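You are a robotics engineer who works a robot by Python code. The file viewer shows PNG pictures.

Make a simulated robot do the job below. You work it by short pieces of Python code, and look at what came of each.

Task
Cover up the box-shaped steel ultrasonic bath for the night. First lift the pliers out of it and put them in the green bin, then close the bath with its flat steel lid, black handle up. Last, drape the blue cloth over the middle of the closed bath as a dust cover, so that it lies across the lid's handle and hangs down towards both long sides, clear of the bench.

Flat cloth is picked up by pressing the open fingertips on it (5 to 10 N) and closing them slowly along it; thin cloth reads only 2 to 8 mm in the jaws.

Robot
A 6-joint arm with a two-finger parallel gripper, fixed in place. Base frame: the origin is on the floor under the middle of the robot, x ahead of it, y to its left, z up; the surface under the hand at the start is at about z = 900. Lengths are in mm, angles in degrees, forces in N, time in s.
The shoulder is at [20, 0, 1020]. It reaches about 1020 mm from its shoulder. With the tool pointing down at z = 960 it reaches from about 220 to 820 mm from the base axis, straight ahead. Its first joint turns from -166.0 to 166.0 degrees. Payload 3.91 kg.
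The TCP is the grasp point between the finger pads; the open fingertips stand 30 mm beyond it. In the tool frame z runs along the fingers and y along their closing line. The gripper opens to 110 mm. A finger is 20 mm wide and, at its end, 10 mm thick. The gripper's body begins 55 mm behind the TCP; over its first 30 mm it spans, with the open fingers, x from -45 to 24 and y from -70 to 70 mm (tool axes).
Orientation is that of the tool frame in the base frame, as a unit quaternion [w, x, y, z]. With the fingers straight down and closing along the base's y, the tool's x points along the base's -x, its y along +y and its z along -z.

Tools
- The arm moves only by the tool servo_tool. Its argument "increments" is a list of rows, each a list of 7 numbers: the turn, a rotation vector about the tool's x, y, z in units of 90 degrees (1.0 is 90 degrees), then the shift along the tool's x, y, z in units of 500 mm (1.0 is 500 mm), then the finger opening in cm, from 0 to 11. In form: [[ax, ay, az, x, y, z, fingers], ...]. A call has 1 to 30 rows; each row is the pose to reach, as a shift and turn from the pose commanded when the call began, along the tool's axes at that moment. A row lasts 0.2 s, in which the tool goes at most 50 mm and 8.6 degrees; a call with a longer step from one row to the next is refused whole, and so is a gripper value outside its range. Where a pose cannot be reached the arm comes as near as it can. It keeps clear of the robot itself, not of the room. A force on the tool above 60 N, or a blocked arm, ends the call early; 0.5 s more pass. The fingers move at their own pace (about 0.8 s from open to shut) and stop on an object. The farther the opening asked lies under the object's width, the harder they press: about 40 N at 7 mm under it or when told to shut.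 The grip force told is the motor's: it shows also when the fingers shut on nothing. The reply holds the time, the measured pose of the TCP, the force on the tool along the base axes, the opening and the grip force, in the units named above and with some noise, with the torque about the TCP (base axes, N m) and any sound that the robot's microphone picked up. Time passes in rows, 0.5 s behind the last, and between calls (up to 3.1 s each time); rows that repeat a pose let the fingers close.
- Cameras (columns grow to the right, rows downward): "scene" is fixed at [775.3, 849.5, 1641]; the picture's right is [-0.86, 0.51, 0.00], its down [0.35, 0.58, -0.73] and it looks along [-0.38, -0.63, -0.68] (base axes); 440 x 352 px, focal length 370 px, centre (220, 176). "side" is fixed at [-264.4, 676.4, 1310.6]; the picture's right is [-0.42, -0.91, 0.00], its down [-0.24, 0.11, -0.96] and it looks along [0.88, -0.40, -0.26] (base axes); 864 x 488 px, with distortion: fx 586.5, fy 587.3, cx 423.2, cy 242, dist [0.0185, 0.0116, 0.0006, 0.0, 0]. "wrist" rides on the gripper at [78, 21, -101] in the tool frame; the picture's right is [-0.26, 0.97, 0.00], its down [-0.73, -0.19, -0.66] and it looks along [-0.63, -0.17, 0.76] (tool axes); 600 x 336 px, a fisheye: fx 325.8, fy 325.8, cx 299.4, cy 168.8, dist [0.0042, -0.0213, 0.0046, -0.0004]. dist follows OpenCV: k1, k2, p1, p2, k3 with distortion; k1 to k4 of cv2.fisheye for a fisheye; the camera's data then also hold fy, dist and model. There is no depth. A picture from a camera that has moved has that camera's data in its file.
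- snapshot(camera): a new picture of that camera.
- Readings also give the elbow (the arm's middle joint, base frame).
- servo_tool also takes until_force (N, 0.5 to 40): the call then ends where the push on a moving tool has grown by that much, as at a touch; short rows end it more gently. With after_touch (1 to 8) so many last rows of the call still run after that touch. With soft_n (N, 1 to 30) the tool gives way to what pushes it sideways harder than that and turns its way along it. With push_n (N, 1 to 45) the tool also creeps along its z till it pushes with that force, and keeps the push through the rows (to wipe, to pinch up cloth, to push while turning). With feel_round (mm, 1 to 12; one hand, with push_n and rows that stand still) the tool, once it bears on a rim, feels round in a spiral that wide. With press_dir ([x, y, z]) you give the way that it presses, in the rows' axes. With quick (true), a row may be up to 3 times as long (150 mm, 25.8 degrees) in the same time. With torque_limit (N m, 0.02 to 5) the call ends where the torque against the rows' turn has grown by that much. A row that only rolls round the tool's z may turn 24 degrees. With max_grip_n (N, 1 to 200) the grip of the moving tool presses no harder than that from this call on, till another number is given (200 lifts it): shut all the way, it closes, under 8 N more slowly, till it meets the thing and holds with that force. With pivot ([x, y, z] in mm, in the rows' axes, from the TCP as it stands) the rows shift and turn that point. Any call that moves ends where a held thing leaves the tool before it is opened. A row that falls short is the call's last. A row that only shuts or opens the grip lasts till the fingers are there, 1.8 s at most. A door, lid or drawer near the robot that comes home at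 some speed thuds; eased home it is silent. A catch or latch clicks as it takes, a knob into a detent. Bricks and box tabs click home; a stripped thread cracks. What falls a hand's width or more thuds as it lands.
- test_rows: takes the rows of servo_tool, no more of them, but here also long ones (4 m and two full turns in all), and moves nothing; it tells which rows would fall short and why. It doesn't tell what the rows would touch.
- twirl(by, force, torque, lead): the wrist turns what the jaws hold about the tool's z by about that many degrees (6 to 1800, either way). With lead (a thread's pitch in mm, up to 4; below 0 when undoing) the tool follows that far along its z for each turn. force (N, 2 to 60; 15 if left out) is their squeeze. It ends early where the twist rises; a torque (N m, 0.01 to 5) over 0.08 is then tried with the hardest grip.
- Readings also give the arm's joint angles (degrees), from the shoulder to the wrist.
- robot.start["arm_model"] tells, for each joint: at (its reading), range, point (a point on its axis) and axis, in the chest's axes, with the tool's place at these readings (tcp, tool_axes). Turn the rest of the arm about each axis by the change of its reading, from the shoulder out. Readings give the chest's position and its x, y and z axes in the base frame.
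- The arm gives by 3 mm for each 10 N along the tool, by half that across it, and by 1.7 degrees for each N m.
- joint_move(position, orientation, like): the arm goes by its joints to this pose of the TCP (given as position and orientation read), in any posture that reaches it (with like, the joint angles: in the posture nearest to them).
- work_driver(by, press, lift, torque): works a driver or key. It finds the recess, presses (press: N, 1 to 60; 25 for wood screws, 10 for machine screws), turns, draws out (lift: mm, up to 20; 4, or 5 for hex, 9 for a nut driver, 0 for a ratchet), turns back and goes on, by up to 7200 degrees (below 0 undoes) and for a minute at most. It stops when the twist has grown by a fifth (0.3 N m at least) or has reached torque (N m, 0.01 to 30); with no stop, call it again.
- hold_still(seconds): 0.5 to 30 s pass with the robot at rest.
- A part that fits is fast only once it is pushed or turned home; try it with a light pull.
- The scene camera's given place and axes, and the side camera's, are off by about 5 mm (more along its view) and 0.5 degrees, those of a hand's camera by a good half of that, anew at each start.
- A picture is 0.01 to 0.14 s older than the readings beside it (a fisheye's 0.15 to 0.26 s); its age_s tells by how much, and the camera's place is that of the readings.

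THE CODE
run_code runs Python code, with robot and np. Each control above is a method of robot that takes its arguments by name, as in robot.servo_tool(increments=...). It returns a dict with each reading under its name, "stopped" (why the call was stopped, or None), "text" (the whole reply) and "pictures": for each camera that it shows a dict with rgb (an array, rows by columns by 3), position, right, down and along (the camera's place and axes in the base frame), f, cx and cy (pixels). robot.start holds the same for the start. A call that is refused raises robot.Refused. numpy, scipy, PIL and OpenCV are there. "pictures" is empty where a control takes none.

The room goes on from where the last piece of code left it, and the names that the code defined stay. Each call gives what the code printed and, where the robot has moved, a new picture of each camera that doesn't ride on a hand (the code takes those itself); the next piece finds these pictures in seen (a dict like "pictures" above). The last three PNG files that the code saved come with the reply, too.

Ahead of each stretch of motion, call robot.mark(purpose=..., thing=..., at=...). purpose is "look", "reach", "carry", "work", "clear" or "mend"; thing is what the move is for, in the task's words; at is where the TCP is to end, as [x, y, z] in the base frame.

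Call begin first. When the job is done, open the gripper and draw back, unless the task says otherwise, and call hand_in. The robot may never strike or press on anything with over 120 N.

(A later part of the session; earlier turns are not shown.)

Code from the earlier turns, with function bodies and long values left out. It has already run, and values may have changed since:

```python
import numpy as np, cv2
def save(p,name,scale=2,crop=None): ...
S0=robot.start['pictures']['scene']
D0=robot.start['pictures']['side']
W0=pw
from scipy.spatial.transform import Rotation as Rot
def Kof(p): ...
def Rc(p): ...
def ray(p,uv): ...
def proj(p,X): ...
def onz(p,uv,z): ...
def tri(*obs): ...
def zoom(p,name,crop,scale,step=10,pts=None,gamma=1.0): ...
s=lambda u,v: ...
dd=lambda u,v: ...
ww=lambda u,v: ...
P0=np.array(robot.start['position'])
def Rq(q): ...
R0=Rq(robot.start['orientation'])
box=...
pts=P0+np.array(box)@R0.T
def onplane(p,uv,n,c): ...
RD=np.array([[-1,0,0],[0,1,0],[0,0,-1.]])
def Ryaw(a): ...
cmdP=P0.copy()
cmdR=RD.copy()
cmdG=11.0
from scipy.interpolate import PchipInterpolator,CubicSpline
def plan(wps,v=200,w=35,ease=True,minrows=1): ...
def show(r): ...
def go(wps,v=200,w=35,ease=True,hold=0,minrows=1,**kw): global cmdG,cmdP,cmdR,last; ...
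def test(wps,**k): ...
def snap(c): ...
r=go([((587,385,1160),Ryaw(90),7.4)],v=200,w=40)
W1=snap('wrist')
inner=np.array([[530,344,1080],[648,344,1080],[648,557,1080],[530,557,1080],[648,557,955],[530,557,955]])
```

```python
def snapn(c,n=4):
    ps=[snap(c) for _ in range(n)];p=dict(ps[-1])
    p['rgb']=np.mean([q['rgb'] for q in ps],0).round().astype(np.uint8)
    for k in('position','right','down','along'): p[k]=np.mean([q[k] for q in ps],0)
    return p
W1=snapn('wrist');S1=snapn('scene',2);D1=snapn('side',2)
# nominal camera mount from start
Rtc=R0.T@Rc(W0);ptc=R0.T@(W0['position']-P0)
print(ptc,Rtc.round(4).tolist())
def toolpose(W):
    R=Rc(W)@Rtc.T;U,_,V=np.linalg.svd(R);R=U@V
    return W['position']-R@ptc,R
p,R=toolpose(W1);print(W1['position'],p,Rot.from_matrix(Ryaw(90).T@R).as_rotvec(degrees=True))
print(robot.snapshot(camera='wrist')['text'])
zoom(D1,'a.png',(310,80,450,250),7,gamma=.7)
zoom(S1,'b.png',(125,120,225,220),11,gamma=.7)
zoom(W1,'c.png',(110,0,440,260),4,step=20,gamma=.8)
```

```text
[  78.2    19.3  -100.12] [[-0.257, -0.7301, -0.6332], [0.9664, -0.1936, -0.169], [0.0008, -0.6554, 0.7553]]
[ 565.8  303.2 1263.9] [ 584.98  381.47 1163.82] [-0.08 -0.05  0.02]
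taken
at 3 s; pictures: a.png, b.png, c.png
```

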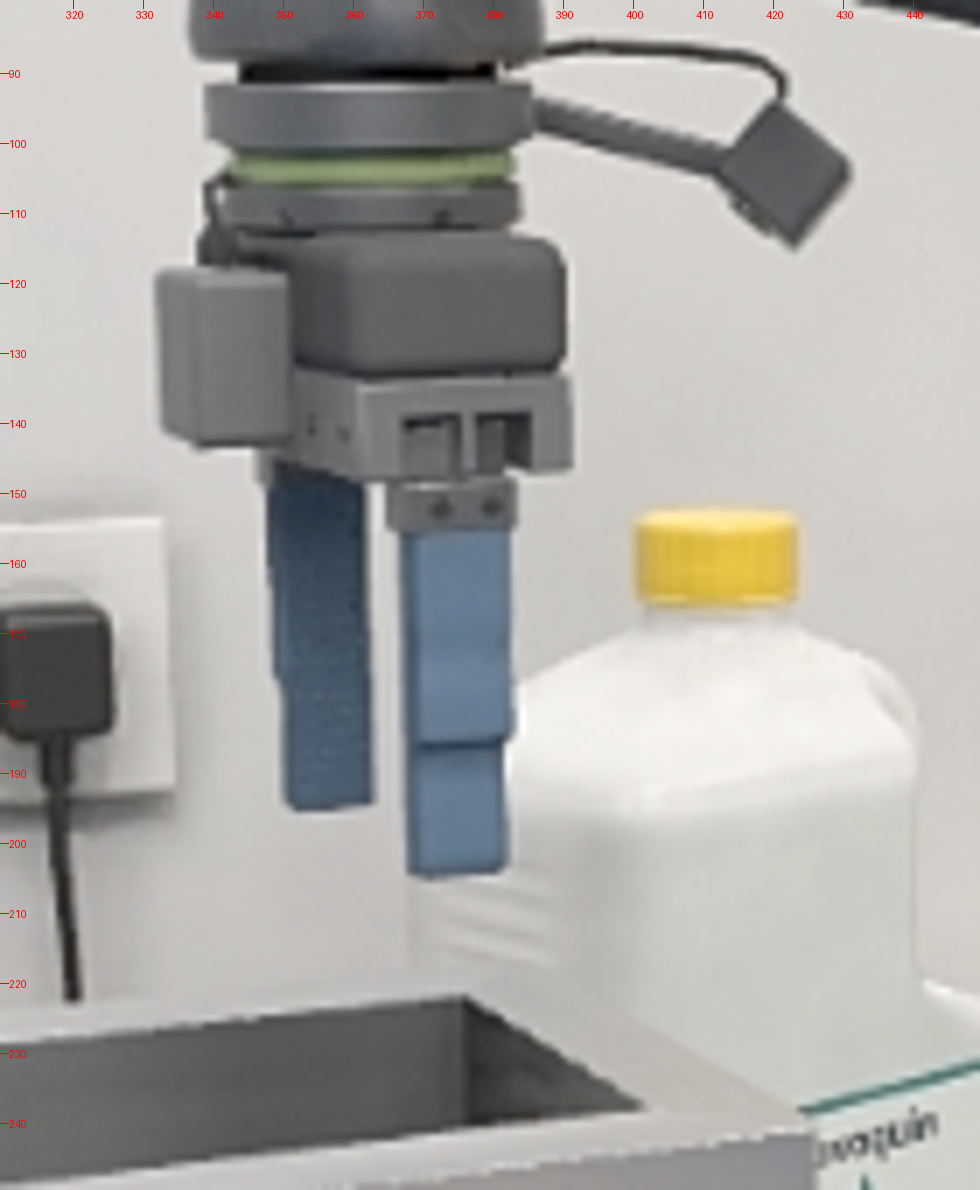

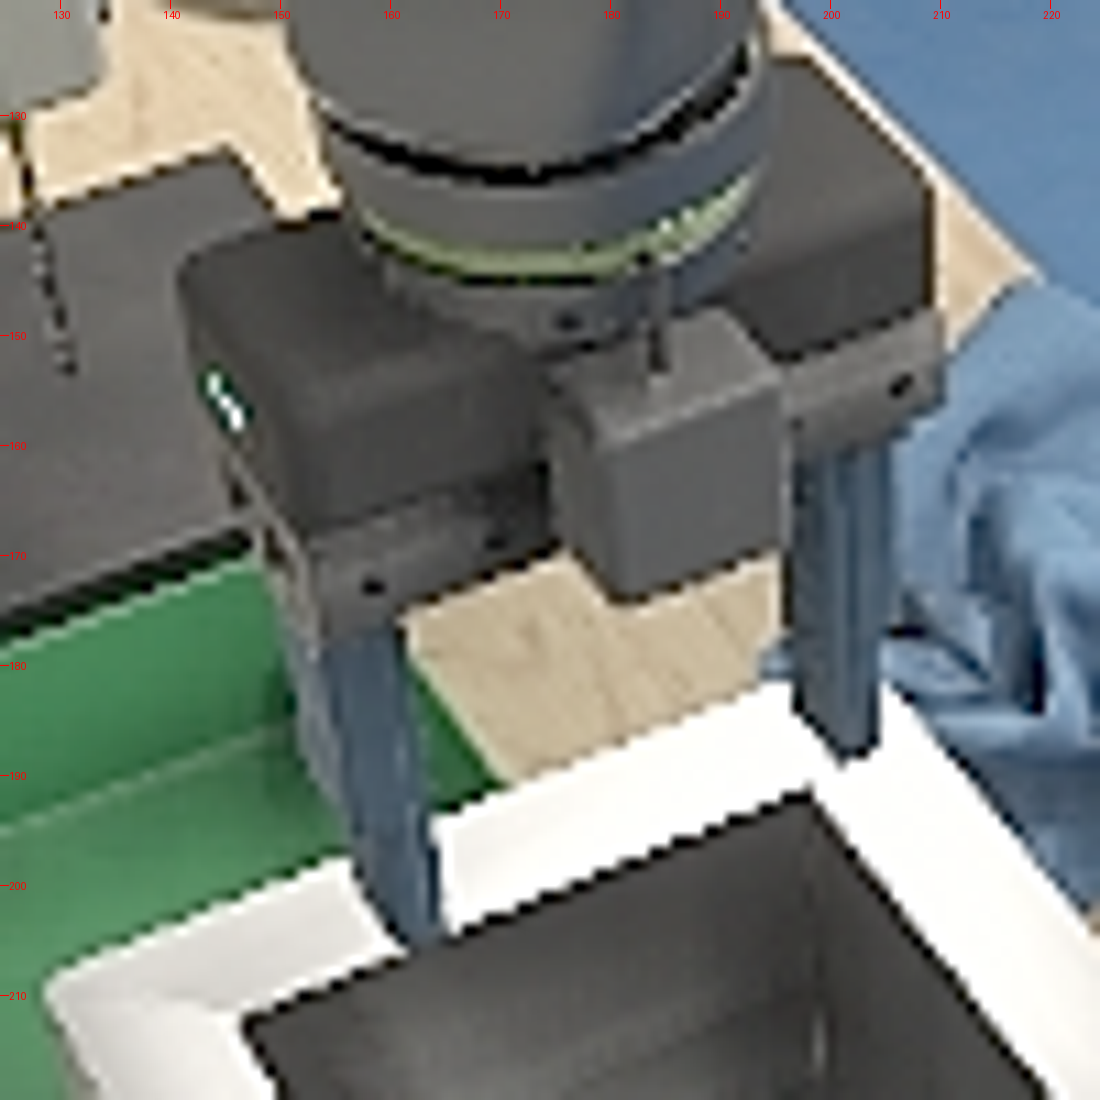

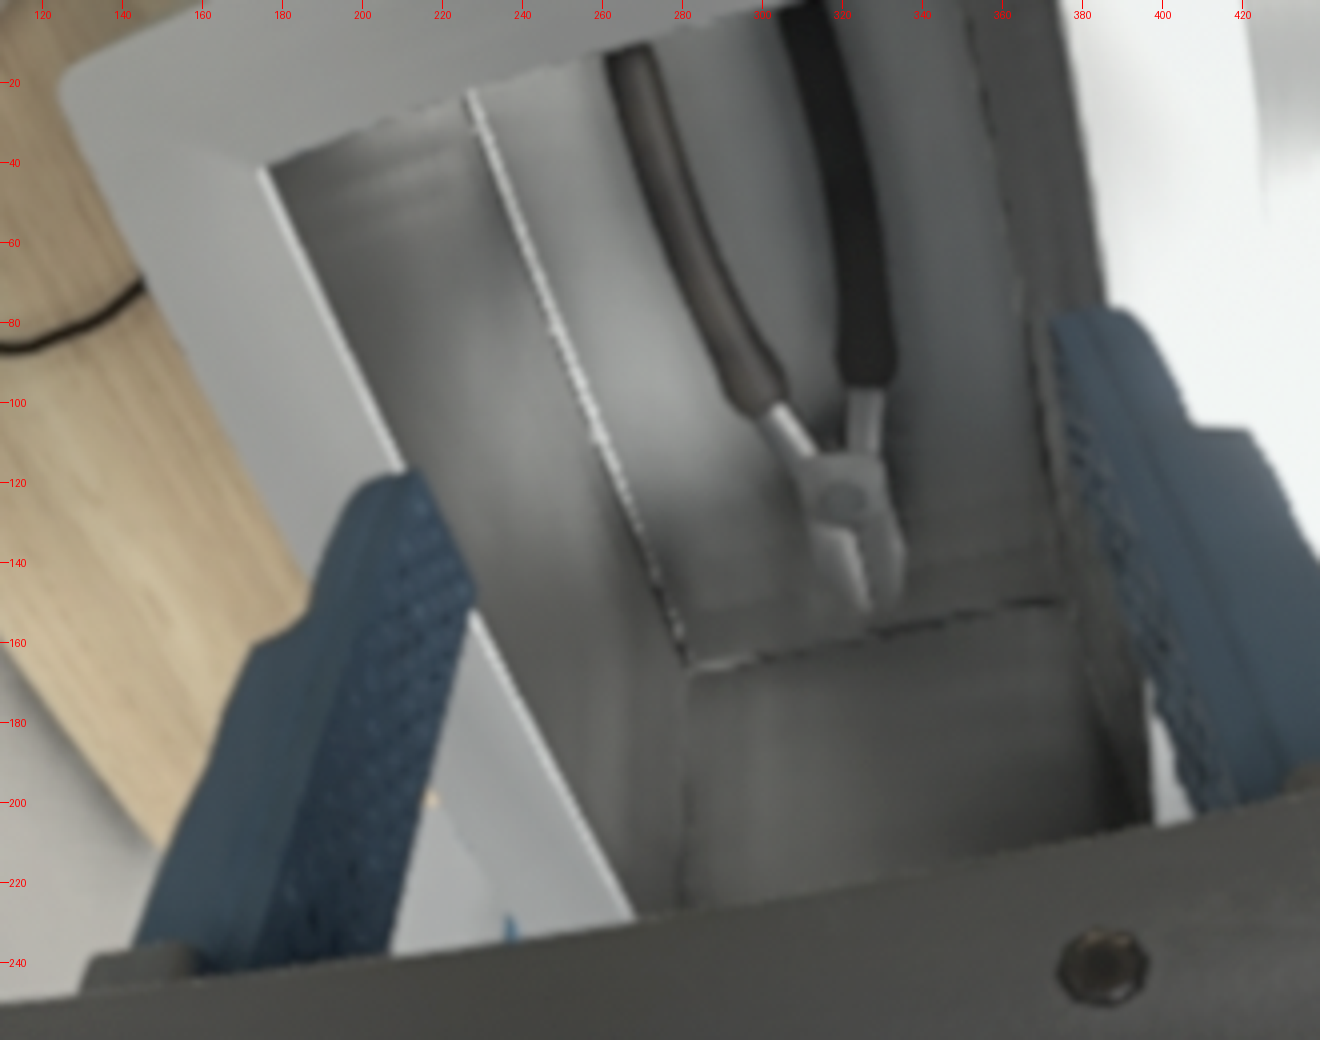

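```python
r=robot.hold_still(seconds=0.5);show(r)
W1b=snapn('wrist');p,R=toolpose(W1b);print(W1b['position'],p,Rot.from_matrix(Ryaw(90).T@R).as_rotvec(degrees=True))
print(np.abs(W1b['rgb'].astype(int)-W1['rgb']).mean())
am=robot.start['arm_model']
def fk(q):
    p=np.array(am['tcp'],float);R=np.array(am['tool_axes']).T
    for i in reversed(range(7)):
        ax=np.array(am['axis'][i])
        if np.linalg.norm(ax)<.5: continue
        Q=Rot.from_rotvec(ax/np.linalg.norm(ax)*np.radians(q[i]-am['at'][i])).as_matrix();c=np.array(am['point'][i])
        p=c+Q@(p-c);R=Q@R
    return p+[0,0,1020],R
print(fk(r['joint angles']))
zoom(D0,'a.png',(220,210,440,390),6,gamma=.8)
```

```text
{'time': 3.6, 'position': [585.5, 382.5, 1164.3], 'orientation': [0.0, -0.707, 0.707, 0.002], 'ft_force': [-0.5, 0.4, 0.0], 'moment': [0.0, 0.0, -0.01], 'finger_gap': 74.1, 'grip_force': 0.0, 'joint angles': [-34.0, 46.6, 0.0, 33.7, 0.1, 99.7, -55.9], 'stopped': None}
  > mean force: [0.17, 0.04, 0.44]
[ 565.2  303.5 1263.5] [ 584.41  381.88 1163.5 ] [-0.14 -0.12  0.11]
2.803035714285714
(array([ 586.78,  382.65, 1163.22]), array([[-0., -1., -0.],
       [-1.,  0.,  0.],
       [-0.,  0., -1.]]))
at 4 s; pictures: scene, side, a.png
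```

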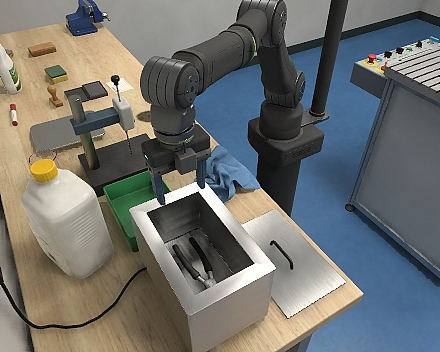

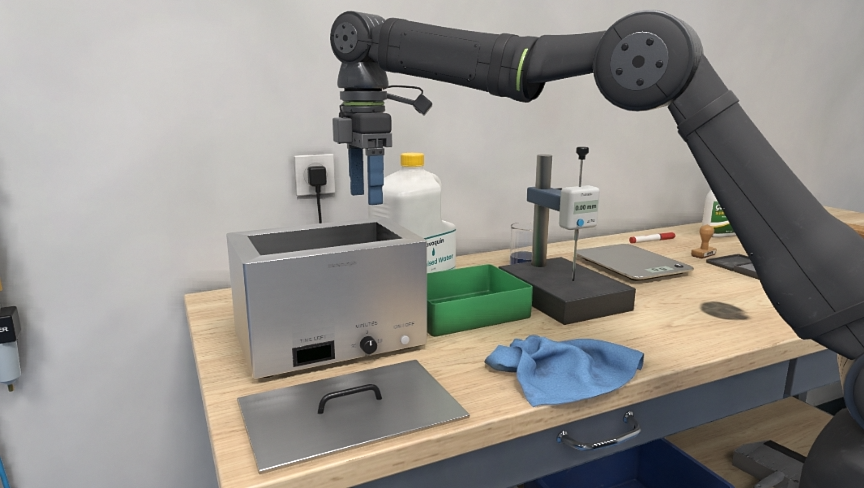

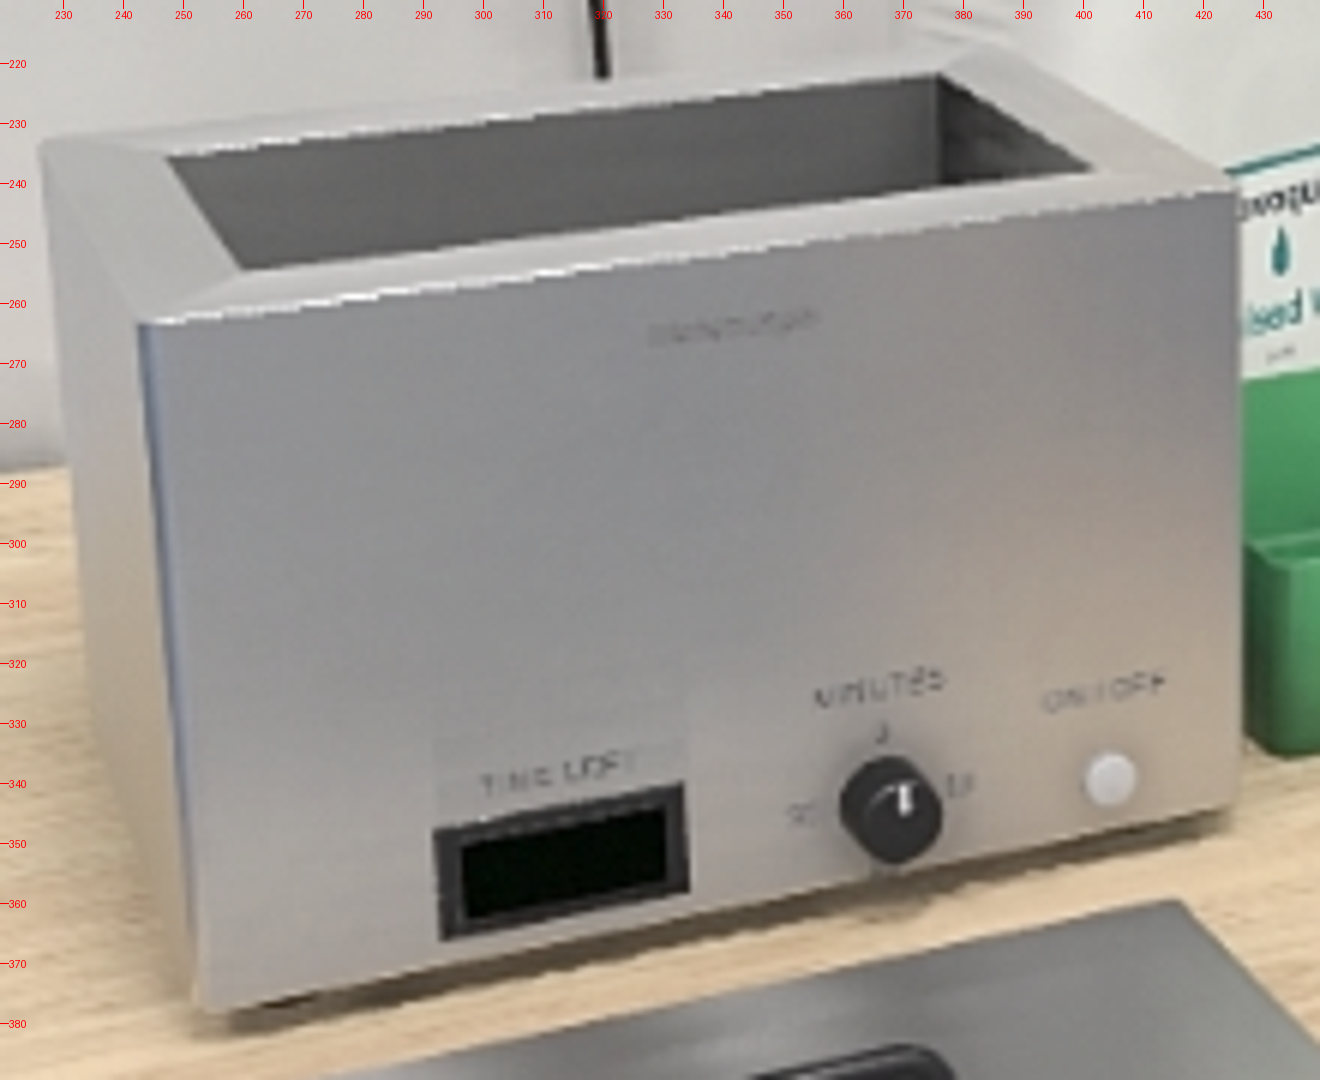

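```python
from scipy.optimize import least_squares
P1=np.array([585.45,382.5,1164.25]);R1=Ryaw(90)
poses={0:(P0,R0),1:(P1,R1)}
def px(x,y,c0,sc): return np.array([x/sc+c0[0]-.5,y/sc+c0[1]-.5])
OBS=[] # (cam,pose,kind,id,uv,sigma)
def addg(cam,pose,c0,sc,L,sig):
    for pt,xy in L: OBS.append((cam,pose,'g',pt,px(*xy,c0,sc),sig))
F=lambda x,y:('f',x,y);RL=lambda sx,sy,top:('r',sx,sy,top)
addg('side',0,(545,0),8,[(F(10,65),(305,938)),(F(10,55),(361,940)),(F(-10,65),(243,932)),(F(-10,-55),(801,915)),(F(10,-65),(927,915)),(RL(1,1,0),(468,385)),(RL(1,-1,0),(1010,392)),(RL(1,1,1),(470,245)),(RL(-1,1,1),(286,265)),(RL(1,-1,1),(1017,263))],.6)
addg('scene',0,(170,0),12,[(F(-10,65),(640,720)),(F(10,65),(727,700)),(F(-10,55),(617,703)),(F(-10,-55),(342,503)),(F(10,-55),(419,487)),(F(-10,-65),(322,487)),(RL(-1,1,0),(553,265)),(RL(-1,1,1),(550,143)),(RL(1,1,1),(765,103)),(RL(1,1,0),(765,215))],.6)
addg('side',1,(310,80),7,[(F(10,47),(508,872)),(F(-10,47),(420,879)),(F(-10,37),(408,873)),(F(10,-37),(373,803)),(F(-10,-37),(298,810)),(F(-10,-47),(285,805)),(RL(1,1,0),(572,467)),(RL(1,1,1),(571,373)),(RL(-1,1,0),(362,482)),(RL(-1,1,1),(360,380))],.6)
addg('scene',1,(125,120),11,[(F(-10,37),(838,765)),(F(-10,47),(880,745)),(F(10,37),(793,712)),(RL(-1,1,0),(943,400)),(RL(-1,1,1),(940,308)),(RL(-1,-1,0),(318,650)),(RL(-1,-1,1),(305,550))],.6)
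addg('wrist',0,(0,0),2.3,[(F(10,-55),(421,291)),(F(-10,-55),(457,355)),(F(10,55),(946,166))],1.5)
addg('wrist',1,(0,0),2.4,[(RL(1,1,0),(1205,441)),(RL(1,-1,0),(234,605)),(RL(1,1,1),(1291,600)),(RL(1,-1,1),(187,735))],1.5)
addg('wrist',1,(110,0),4,[(F(10,-37),(418,466)),(F(-10,-37),(478,592)),(F(10,37),(1050,313))],1.5)
def addb(cam,pose,c0,sc,L,sig,kind='b'):
    for pt,xy in L: OBS.append((cam,pose,kind,pt,px(*xy,c0,sc),sig))
addb('side',0,(220,210),6,[((1,1,0),(165,156)),((1,-1,0),(938,73)),((-1,-1,0),(1097,170)),((-1,1,0),(243,270))],.5)
addb('scene',0,(120,165),7,[((-1,-1,0),(551,184)),((1,-1,0),(187,333)),((1,1,0),(526,911)),((-1,1,0),(942,686)),((-1,-1,1),(557,438))],.5)
addb('wrist',0,(0,0),2.3,[((-1,-1,0),(1163,272)),((1,1,0),(1357,360)),((1,1,1),(1283,272))],1)
addb('wrist',1,(110,0),4,[((1,-1,0),(265,167)),((1,1,1),(690,668)),((-1,1,1),(1072,600))],1)
addb('wrist',1,(110,0),4,[(1,(405,465)),(1,(475,612)),(1,(636,917)),(-1,(1060,5)),(-1,(1108,300)),(-1,(1152,720)),(-1,(1156,820))],.7,'l')
# free tie points
TIE={'lidA':[('scene',0,s(830,627)[1]),('side',0,dd(808,856)[1])],
'lidB':[('scene',0,s(1037,849)[1]),('side',0,dd(179,1025)[1]),('wrist',1,px(1229,302,(0,0),2.4))],
'lidC':[('scene',0,s(864,953)[1]),('side',0,dd(112,804)[1]),('wrist',0,ww(1141,47)[1])],
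'lidD':[('side',0,dd(648,689)[1]),('wrist',0,ww(921,64)[1])],
'binA':[('scene',0,s(466,506)[1]),('side',0,dd(998,467)[1]),('wrist',0,ww(641,225)[1])],
'binB':[('scene',0,s(310,562)[1]),('side',0,dd(872,403)[1]),('wrist',0,ww(675,355)[1])],
'gA':[('scene',0,s(500,481)[1]),('side',0,dd(1096,515)[1]),('wrist',0,ww(586,170)[1])],
'gB':[('scene',0,s(438,399)[1]),('side',0,dd(1307,475)[1]),('wrist',0,ww(402,220)[1])],
'gC':[('side',0,dd(896,410)[1]),('wrist',0,ww(643,367)[1])],
'btn':[('side',0,px(1110,778,(220,210),6)),('wrist',0,ww(938,105)[1])]}
def cams(x):
    out={}
    for i,(n,b) in enumerate((('scene',S0),('side',D0))):
        R=Rot.from_rotvec(np.radians(x[6*i+3:6*i+6])).as_matrix()@Rc(b);c=dict(b);c.update(position=b['position']+x[6*i:6*i+3],right=R[:,0],down=R[:,1],along=R[:,2]);out[n]=c
    return out
def wcam(x,P,R,base=None):
    Rm=R@Rot.from_rotvec(np.radians(x[15:18])).as_matrix()@Rtc;c=dict(base or W0)
    c.update(position=P+R@(ptc+x[12:15]),right=Rm[:,0],down=Rm[:,1],along=Rm[:,2]);return c
def bathpt(x,sx,sy,fl):
    cx,cy,yaw,hx,hy,zt,zf=x[23:30];c,s_=np.cos(np.radians(yaw)),np.sin(np.radians(yaw))
    return np.array([cx+c*sx*hx-s_*sy*hy,cy+s_*sx*hx+c*sy*hy,zf if fl else zt])
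def solve():
    names=list(TIE);pk=list(poses);o=30+6*len(pk)
    x0=np.r_[np.zeros(18),55,24,-55,-75,30,589,450,0,59,107,1080,955,np.zeros(6*len(pk))]
    def getc(x):
        C=cams(x);PP={k:(poses[k][0]+x[30+6*i:33+6*i],Rot.from_rotvec(np.radians(x[33+6*i:36+6*i])).as_matrix()@poses[k][1]) for i,k in enumerate(pk)}
        WC={k:wcam(x,*PP[k]) for k in pk}
        return (lambda cam,k:WC[k] if cam=='wrist' else C[cam]),PP
    g,_=getc(x0)
    x0=np.r_[x0,np.concatenate([tri(*[(g(c,k),uv) for c,k,uv in TIE[n]])[0] for n in names])]
    def res(x):
        g,PP=getc(x);r=[]
        for cam,k,kind,pt,uv,sig in OBS:
            c=g(cam,k)
            if kind=='g':
                t=[pt[1],pt[2],x[22]] if pt[0]=='f' else [pt[1]*x[19],pt[2]*x[18],x[21] if pt[3] else x[20]]
                r+=list((proj(c,PP[k][0]+PP[k][1]@t)[0]-uv)/sig)
            elif kind=='b': r+=list((proj(c,bathpt(x,*pt))[0]-uv)/sig)
            else:
                a,b=bathpt(x,pt,-1,0),bathpt(x,pt,1,0);oo,d=ray(c,uv);n=np.cross(a-oo,b-oo);n/=np.linalg.norm(n);r.append(n@d*c['f']/sig)
        for i,n in enumerate(names):
            for cam,k,uv in TIE[n]: r+=list((proj(g(cam,k),x[o+3*i:o+3*i+3])[0]-uv)/.8)
        r+=list(x[:18]/np.array([5,5,5,.5,.5,.5]*2+[2.5,2.5,2.5,.3,.3,.3]))
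        r+=list((x[18:23]-x0[18:23])/[3,.7,.7,3,.7])
        r+=list(x[30:o]/np.array([.5,.5,.5,.12,.12,.12]*len(pk)))
        return np.array(r)
    so=least_squares(res,x0,loss='soft_l1');x=so.x
    sd=np.sqrt(np.diag(np.linalg.inv(so.jac.T@so.jac)))
    print('rms',np.sqrt(np.mean(so.fun**2)),'max',np.abs(so.fun).max());print('cams',x[:18]);print('grip',x[18:23],sd[18:23]);print('bath',x[23:30],sd[23:30]);print('poses',x[30:o])
    for i,n in enumerate(names): print(n,x[o+3*i:o+3*i+3])
    return x
X=solve()
def cal(p,name,r=None):
    if name=='wrist': return wcam(X,np.array(r['position']),Rq(r['orientation']),p)
    c=cams(X)[name];c['rgb']=p['rgb'];return c
Sc=cal(S0,'scene');Dc=cal(D0,'side');W1c=wcam(X,P1,R1,W1)
sp=lambda x,y:(Sc,px(x,y,(120,165),7));wp=lambda x,y:(W1c,px(x,y,(110,0),4))
print('pivot',tri(sp(632,826),wp(843,500)))
print('grip ends',tri(sp(545,785),wp(770,412)),tri(sp(624,745),wp(866,388)))
for z in (963,):
    print('ends',onz(*sp(380,568),z),onz(*sp(497,514),z))
    for xy in [(604,58),(632,180),(678,295),(727,395),(828,5),(866,130),(889,250),(897,360),(885,610)]: print(xy,onz(*wp(*xy),z))
```

```text
rms 0.6506004113890689 max 2.4000360212562555
cams [-1.41  2.24 -2.87 -0.44 -0.04  0.34 -0.1  -2.46  0.86  0.19 -0.02  0.01 -1.03  2.37 -0.32 -0.25 -0.34 -0.13]
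grip [ 54.83  22.53 -54.74 -73.83  29.65] [0.38 0.31 0.57 0.62 0.59]
bath [ 590.61  449.21   -0.     59.26  106.04 1080.31  960.83] [0.68 0.75 0.2  0.28 0.4  0.96 1.96]
poses [-0.04  0.19  0.19  0.06 -0.09 -0.01  0.05 -0.18 -0.17 -0.01  0.02  0.02]
lidA [306.62 349.85 905.66]
lidB [307.2  607.43 905.23]
lidC [471.53 607.87 907.18]
lidD [472.51 349.43 906.68]
binA [540.77  93.33 962.72]
binB [685.91  92.36 960.22]
gA [491.45  61.18 945.78]
gB [491.79 -95.72 945.87]
gC [707.64  59.05 944.77]
btn [502.19 354.54 927.86]
pivot (array([589.2, 493.6, 978.9]), [0.1, 0.1])
grip ends (array([602.4, 465.9, 973.3]), [0.5, 0.5]) (array([576.5, 465.6, 973.1]), [0.2, 0.2])
ends [608.32 362.71 963.  ] [566.22 362.65 963.  ]
(604, 58) [615.95 368.49 963.  ]
(632, 180) [618.81 399.93 963.  ]
(678, 295) [616.95 432.71 963.  ]
(727, 395) [612.84 463.9  963.  ]
(828, 5) [563.17 369.66 963.  ]
(866, 130) [561.73 401.89 963.  ]
(889, 250) [563.11 433.97 963.  ]
(897, 360) [567.5  464.88 963.  ]
(885, 610) [587.09 545.25 963.  ]
at 4 s; pictures: none, as the robot has not moved
```

```python
cmdP=P1.copy()
robot.mark(purpose='reach',thing='pliers',at=[590.6,452,994])
r=go([((590.2,445,1130),None,7.0),((590.6,452,1090),None,None),((590.6,452,1034),None,None)],v=140)
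W2=snapn('wrist');P2=np.array(r['position']);R2=Rq(r['orientation'])
W2c=cal(W2,'wrist',r)
rim=np.array([bathpt(X,sx,t,0) for sx in(-1,1) for t in np.linspace(-1,1,21)])
zoom(W2c,'a.png',(0,0,600,336),2.4,step=50,pts=rim,gamma=.7)
S2=snapn('scene',2);D2=snapn('side',2)
zoom(S2,'b.png',(120,165,290,330),7,gamma=.7)
zoom(D2,'c.png',(220,150,440,290),6,gamma=.8)
```

```text
{'time': 5.7, 'position': [591.4, 455.5, 1031.9], 'orientation': [0.0, -0.707, 0.707, 0.002], 'ft_force': [0.1, -0.1, -0.7], 'moment': [0.0, 0.01, -0.01], 'finger_gap': 71.2, 'grip_force': 0.0, 'joint angles': [-38.6, 56.2, 0.0, 35.5, 0.1, 88.3, -51.3], 'stopped': None}
  > joints allow a turn about the tool's z of: [220.0, -120.0]
at 6 s; pictures: scene, side, a.png, b.png, c.png
```

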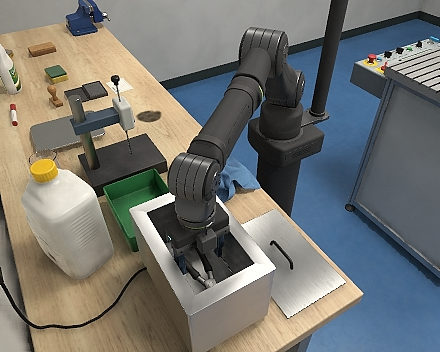

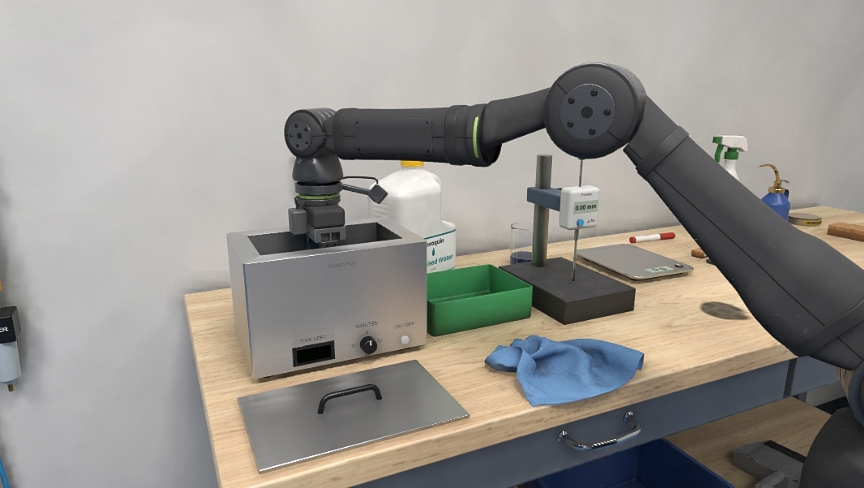

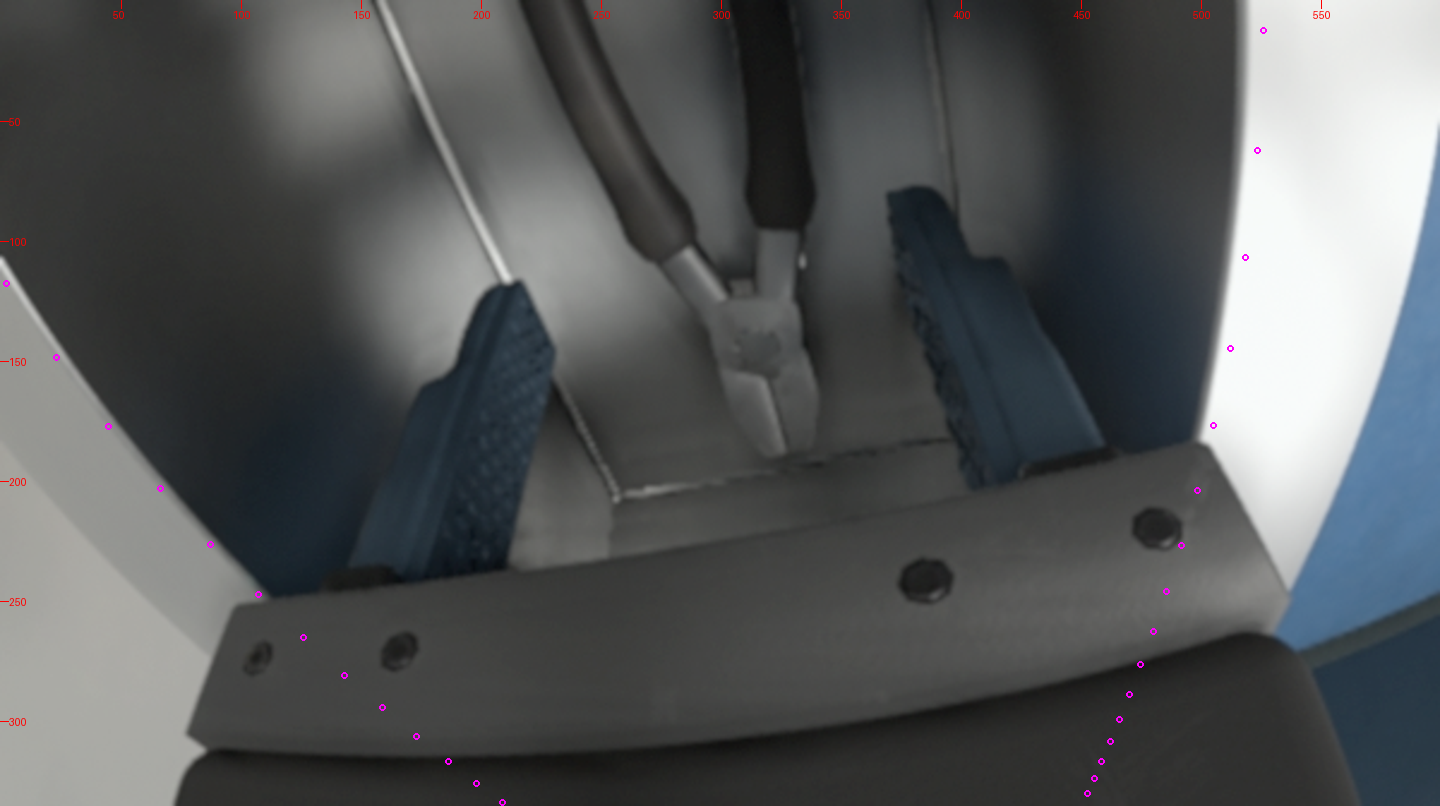

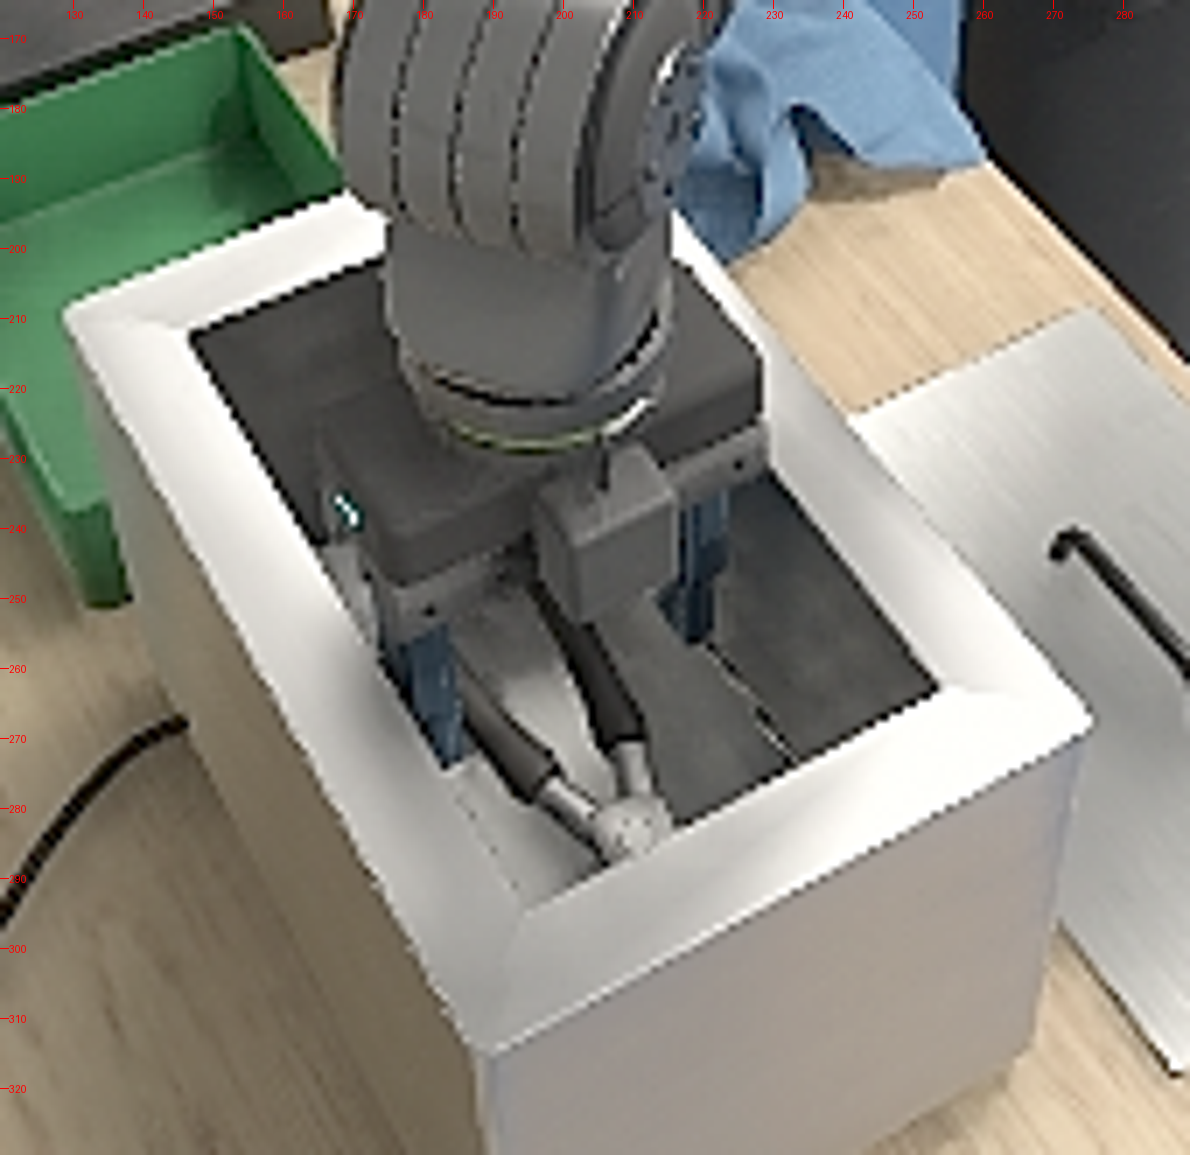

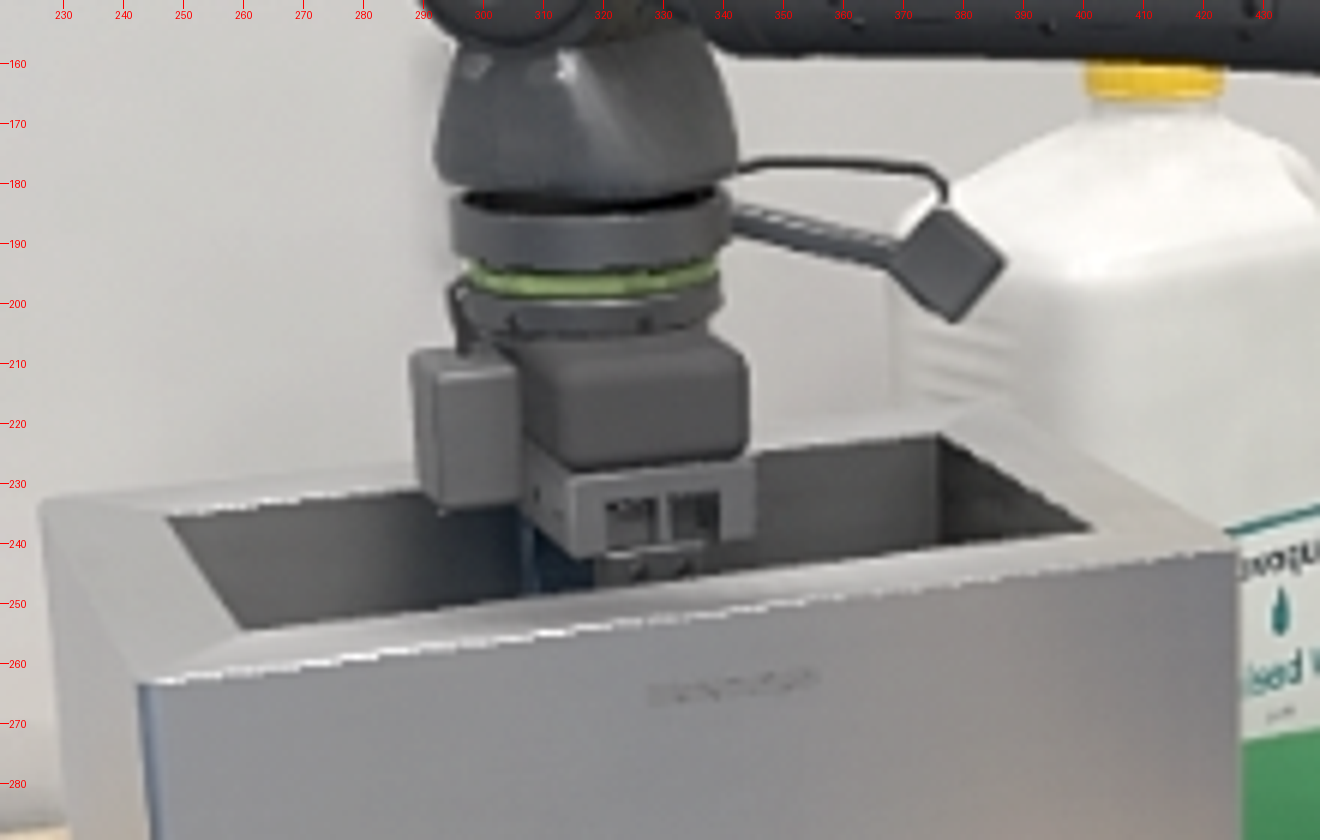

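```python
poses[2]=(P2,R2)
g=W2['rgb'].astype(float).mean(2)
Ls=[]
for v in (10,50,90,130,170):
    row=g[v,490:530];th=(row[:5].mean()+row[-5:].mean())/2;i=np.argmax(row>th);u=490+i-1+(th-row[i-1])/(row[i]-row[i-1]);Ls.append((-1,(u+.5,v+.5)))
for v,u0 in ((130,16),(170,42),(200,66),(240,104)):
    row=g[v,u0-10:u0+12];gr=-np.gradient(row);i=np.argmax(gr);w_=np.clip(gr[i-2:i+3],0,None);u=u0-10+(w_*np.arange(i-2,i+3)).sum()/w_.sum();Ls.append((1,(u+.5,v+.5)))
print(Ls)
addb('wrist',2,(0,0),1,Ls,.8,'l')
addb('wrist',2,(0,0),2.4,[((1,1,1),(616,498))],1)
addg('side',2,(220,150),6,[(RL(1,1,0),(754,539)),(RL(1,1,1),(753,458)),(RL(-1,1,0),(572,558)),(RL(-1,1,1),(569,475))],.6)
addg('scene',2,(120,165),7,[(RL(-1,1,0),(768,473)),(RL(-1,1,1),(768,420)),(RL(-1,-1,0),(396,648)),(RL(-1,-1,1),(390,590))],.7)
w2=lambda x,y:px(x,y,(0,0),2.4)
TIE['pivot']=[('scene',0,sp(632,826)[1]),('wrist',1,wp(843,500)[1]),('wrist',2,w2(757,347))]
TIE['gripR']=[('scene',0,sp(624,745)[1]),('wrist',1,wp(866,388)[1]),('wrist',2,w2(778,230))]
X=solve()
W2c=wcam(X,P2,R2,W2)
for xy in [(520,3),(560,110),(620,225),(800,3),(806,100),(816,195),(790,455)]: print(xy,onz(W2c,w2(*xy),969))
```

```text
[(-1, (np.float64(518.8786516853933), 10.5)), (-1, (np.float64(517.8571428571429), 50.5)), (-1, (np.float64(514.5748299319728), 90.5)), (-1, (np.float64(509.25925925925924), 130.5)), (-1, (np.float64(502.39714285714285), 170.5)), (1, (np.float64(15.791275167785237), 130.5)), (1, (np.float64(44.17545638945233), 170.5)), (1, (np.float64(68.453125), 200.5)), (1, (np.float64(104.49214659685865), 240.5))]
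rms 0.6399113157045695 max 2.442810759132499
cams [-0.44  3.73 -2.54 -0.47 -0.06  0.32 -1.02 -1.19  1.18  0.16  0.04 -0.01 -0.9   2.57 -0.71 -0.22 -0.28 -0.09]
grip [ 55.08  22.52 -54.76 -74.12  29.74] [0.32 0.26 0.55 0.6  0.56]
bath [ 591.03  449.44   -0.05   59.49  106.26 1079.26  959.47] [0.52 0.58 0.18 0.26 0.37 0.86 1.43]
poses [-0.07  0.1   0.1   0.03 -0.11 -0.02  0.34  0.04 -0.74 -0.02  0.02  0.   -0.22 -0.16  0.43 -0.01 -0.01  0.01]
lidA [306.56 349.84 904.51]
lidB [307.31 608.01 903.9 ]
lidC [471.84 608.44 905.81]
lidD [472.53 349.46 905.56]
binA [540.95  92.78 961.71]
binB [686.52  91.66 959.08]
gA [491.5   60.56 944.78]
gB [491.8  -96.78 944.92]
gC [708.2   58.29 943.58]
btn [502.29 354.58 926.75]
pivot [589.51 493.78 977.13]
gripR [577.39 465.67 971.66]
(520, 3) [616.84 398.53 969.  ]
(560, 110) [616.98 424.49 969.  ]
(620, 225) [613.45 455.94 969.  ]
(800, 3) [561.29 414.96 969.  ]
(806, 100) [564.77 436.71 969.  ]
(816, 195) [567.29 460.15 969.  ]
(790, 455) [590.11 541.03 969.  ]
at 6 s; pictures: none, as the robot has not moved
```

```python
cmdP=P2.copy()
r=go([((590.5,452,992.5),None,None)],v=40,until_force=6)
W3=snapn('wrist',2)
zoom(W3,'a.png',(0,0,600,336),2,step=50,gamma=.7)
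```

```text
{'time': 7.8, 'position': [590.4, 450.7, 992.6], 'orientation': [0.0, -0.707, 0.707, 0.002], 'ft_force': [0.1, 0.1, 0.4], 'moment': [0.02, -0.01, 0.0], 'finger_gap': 71.2, 'grip_force': 0.1, 'joint angles': [-38.3, 56.7, 0.0, 40.4, 0.1, 83.0, -51.6], 'stopped': None}
  > joints allow a turn about the tool's z of: [220.0, -120.0]
at 8 s; pictures: scene, side, a.png
```

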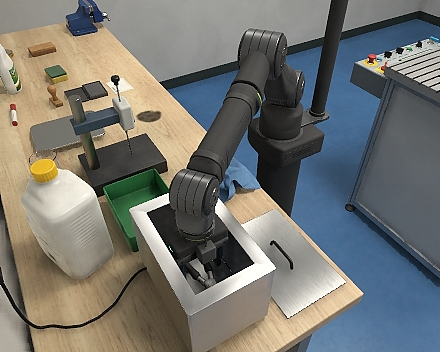

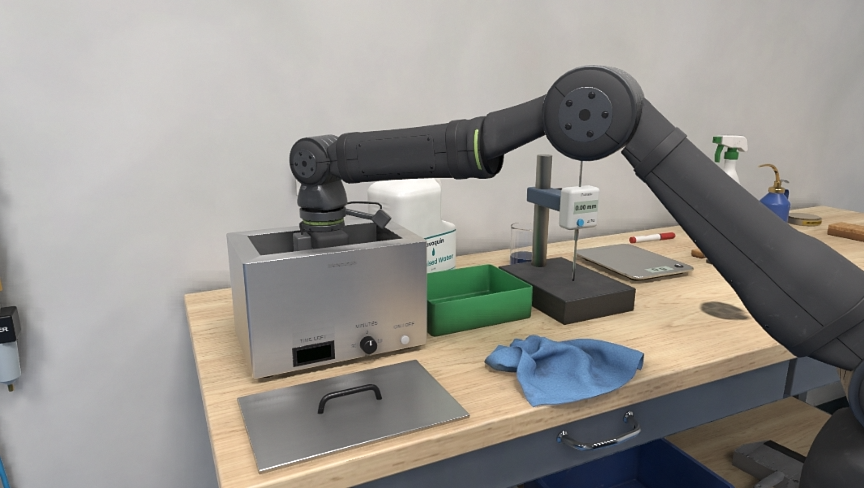

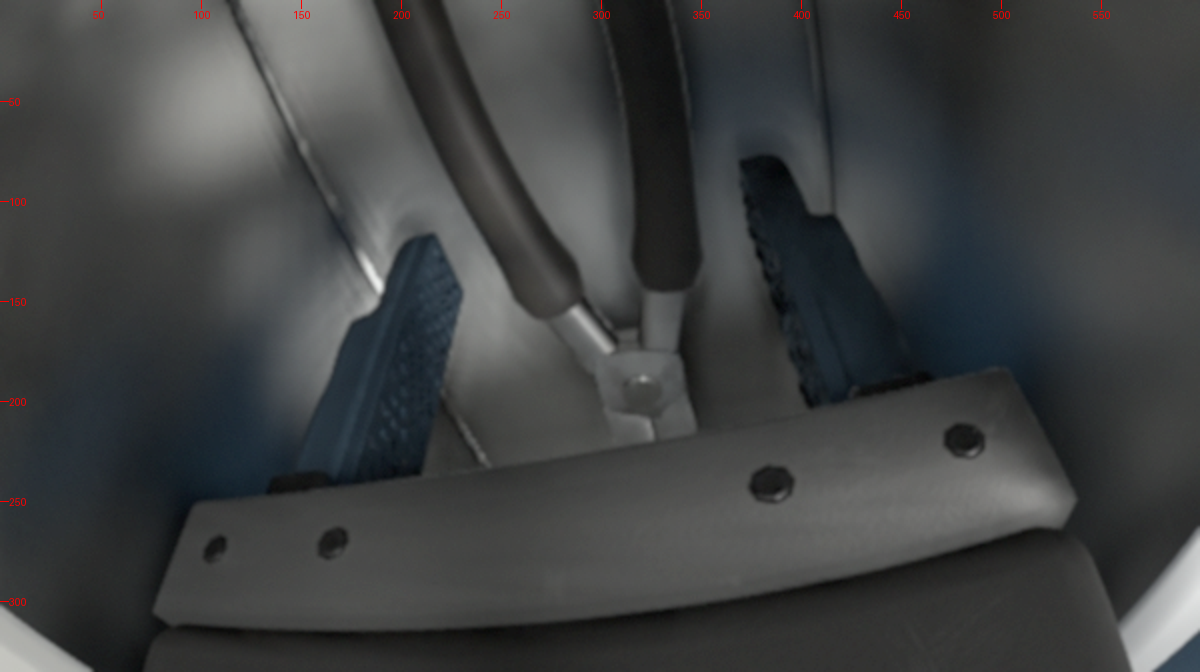

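```python
def grip(g,n=1,**kw):
    global cmdG,last
    r=robot.servo_tool(increments=[[0,0,0,0,0,0,float(g)]]*n,**kw);cmdG=g;last=r;show(r);return r
r=grip(3.0)
if 35<r['finger_gap']<58:
    robot.mark(purpose='carry',thing='pliers',at=[612,188,942])
    cmdP=np.array(r['position'])
    r=go([((590.5,450.7,1040),None,None),((590.5,450.7,1135),None,None)],v=110)
W4=snapn('wrist',2)
zoom(W4,'a.png',(0,0,600,336),2,step=50,gamma=.7)
Sc=cal(S0,'scene');Dc=cal(D0,'side')
print('bin',onz(Dc,dd(695,520)[1],960),onz(Sc,px(72,512,(120,165),7),960))
```

```text
{'time': 9.0, 'position': [590.3, 450.6, 992.5], 'orientation': [0.0, -0.707, 0.707, 0.002], 'ft_force': [0.4, -0.1, -0.6], 'moment': [-0.01, 0.01, 0.01], 'finger_gap': 48.5, 'grip_force': 39.9, 'joint angles': [-38.3, 56.7, 0.0, 40.3, 0.1, 83.0, -51.7], 'stopped': None}
  > mean force: [-0.33, -0.31, 0.07]
  > joints allow a turn about the tool's z of: [220.0, -120.0]
{'time': 11.1, 'position': [590.4, 452.6, 1136.1], 'orientation': [0.0, -0.707, 0.707, 0.002], 'ft_force': [-1.1, -0.2, -1.9], 'moment': [0.04, 0.0, 0.04], 'finger_gap': 48.5, 'grip_force': 40.3, 'joint angles': [-38.4, 56.1, 0.0, 20.8, 0.1, 103.1, -51.5], 'stopped': None}
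  > joints allow a turn about the tool's z of: [220.0, -120.0]
bin [545.62 288.46 960.  ] [685.67 288.92 960.  ]
at 11 s; pictures: scene, side, a.png
```

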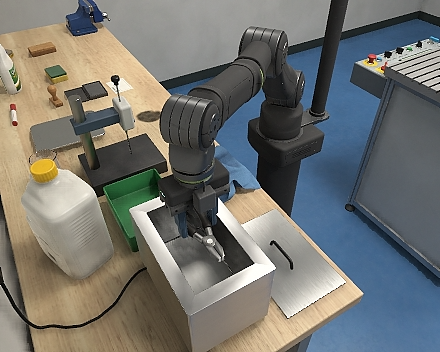

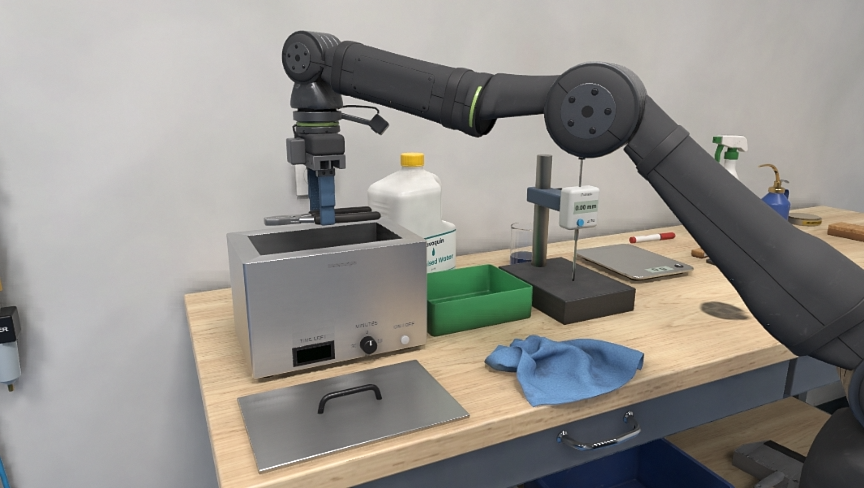

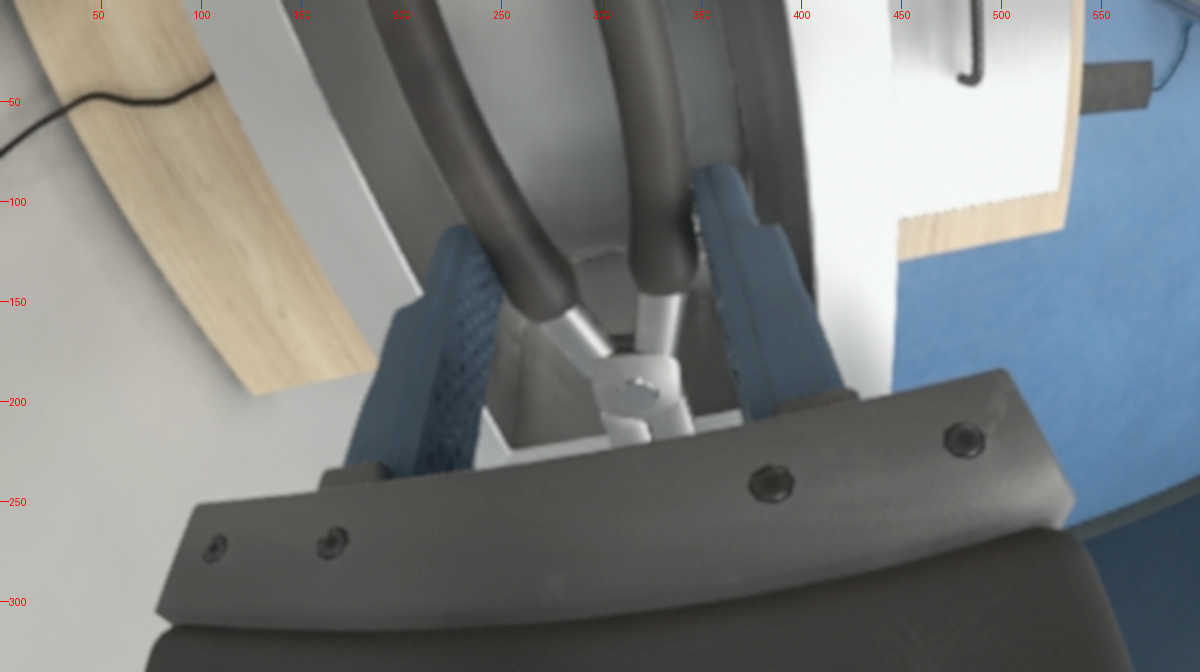

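```python
cmdP=np.array(last['position'])
r=go([((596,390,1148),None,None),((610,218,1135),None,None),((613,190,1080),None,None),((613,189,1002),None,None)],v=170)
W5=snapn('wrist',2);W5c=cal(W5,'wrist',r)
D5=cal(snapn('side',2),'side');S5=cal(snapn('scene',2),'scene')
binp=np.array([[x,y,z] for x in(541,687) for y in(92,290) for z in (960,905)])
zoom(W5c,'a.png',(0,0,600,336),2,step=50,gamma=.8,pts=binp)
zoom(D5,'b.png',(410,220,560,345),8,gamma=.7,pts=binp)
zoom(S5,'c.png',(90,150,190,260),9,gamma=.7,pts=binp)
```

```text
{'time': 14.0, 'position': [612.3, 189.1, 998.7], 'orientation': [0.0, -0.707, 0.707, 0.002], 'ft_force': [-0.5, -0.9, -2.0], 'moment': [0.03, 0.03, 0.03], 'finger_gap': 48.5, 'grip_force': 39.5, 'joint angles': [-17.7, 40.8, 0.0, 67.4, 0.1, 71.8, -72.3], 'stopped': None}
  > joints allow a turn about the tool's z of: [240.0, -100.0]
at 14 s; pictures: scene, side, a.png, b.png, c.png
```

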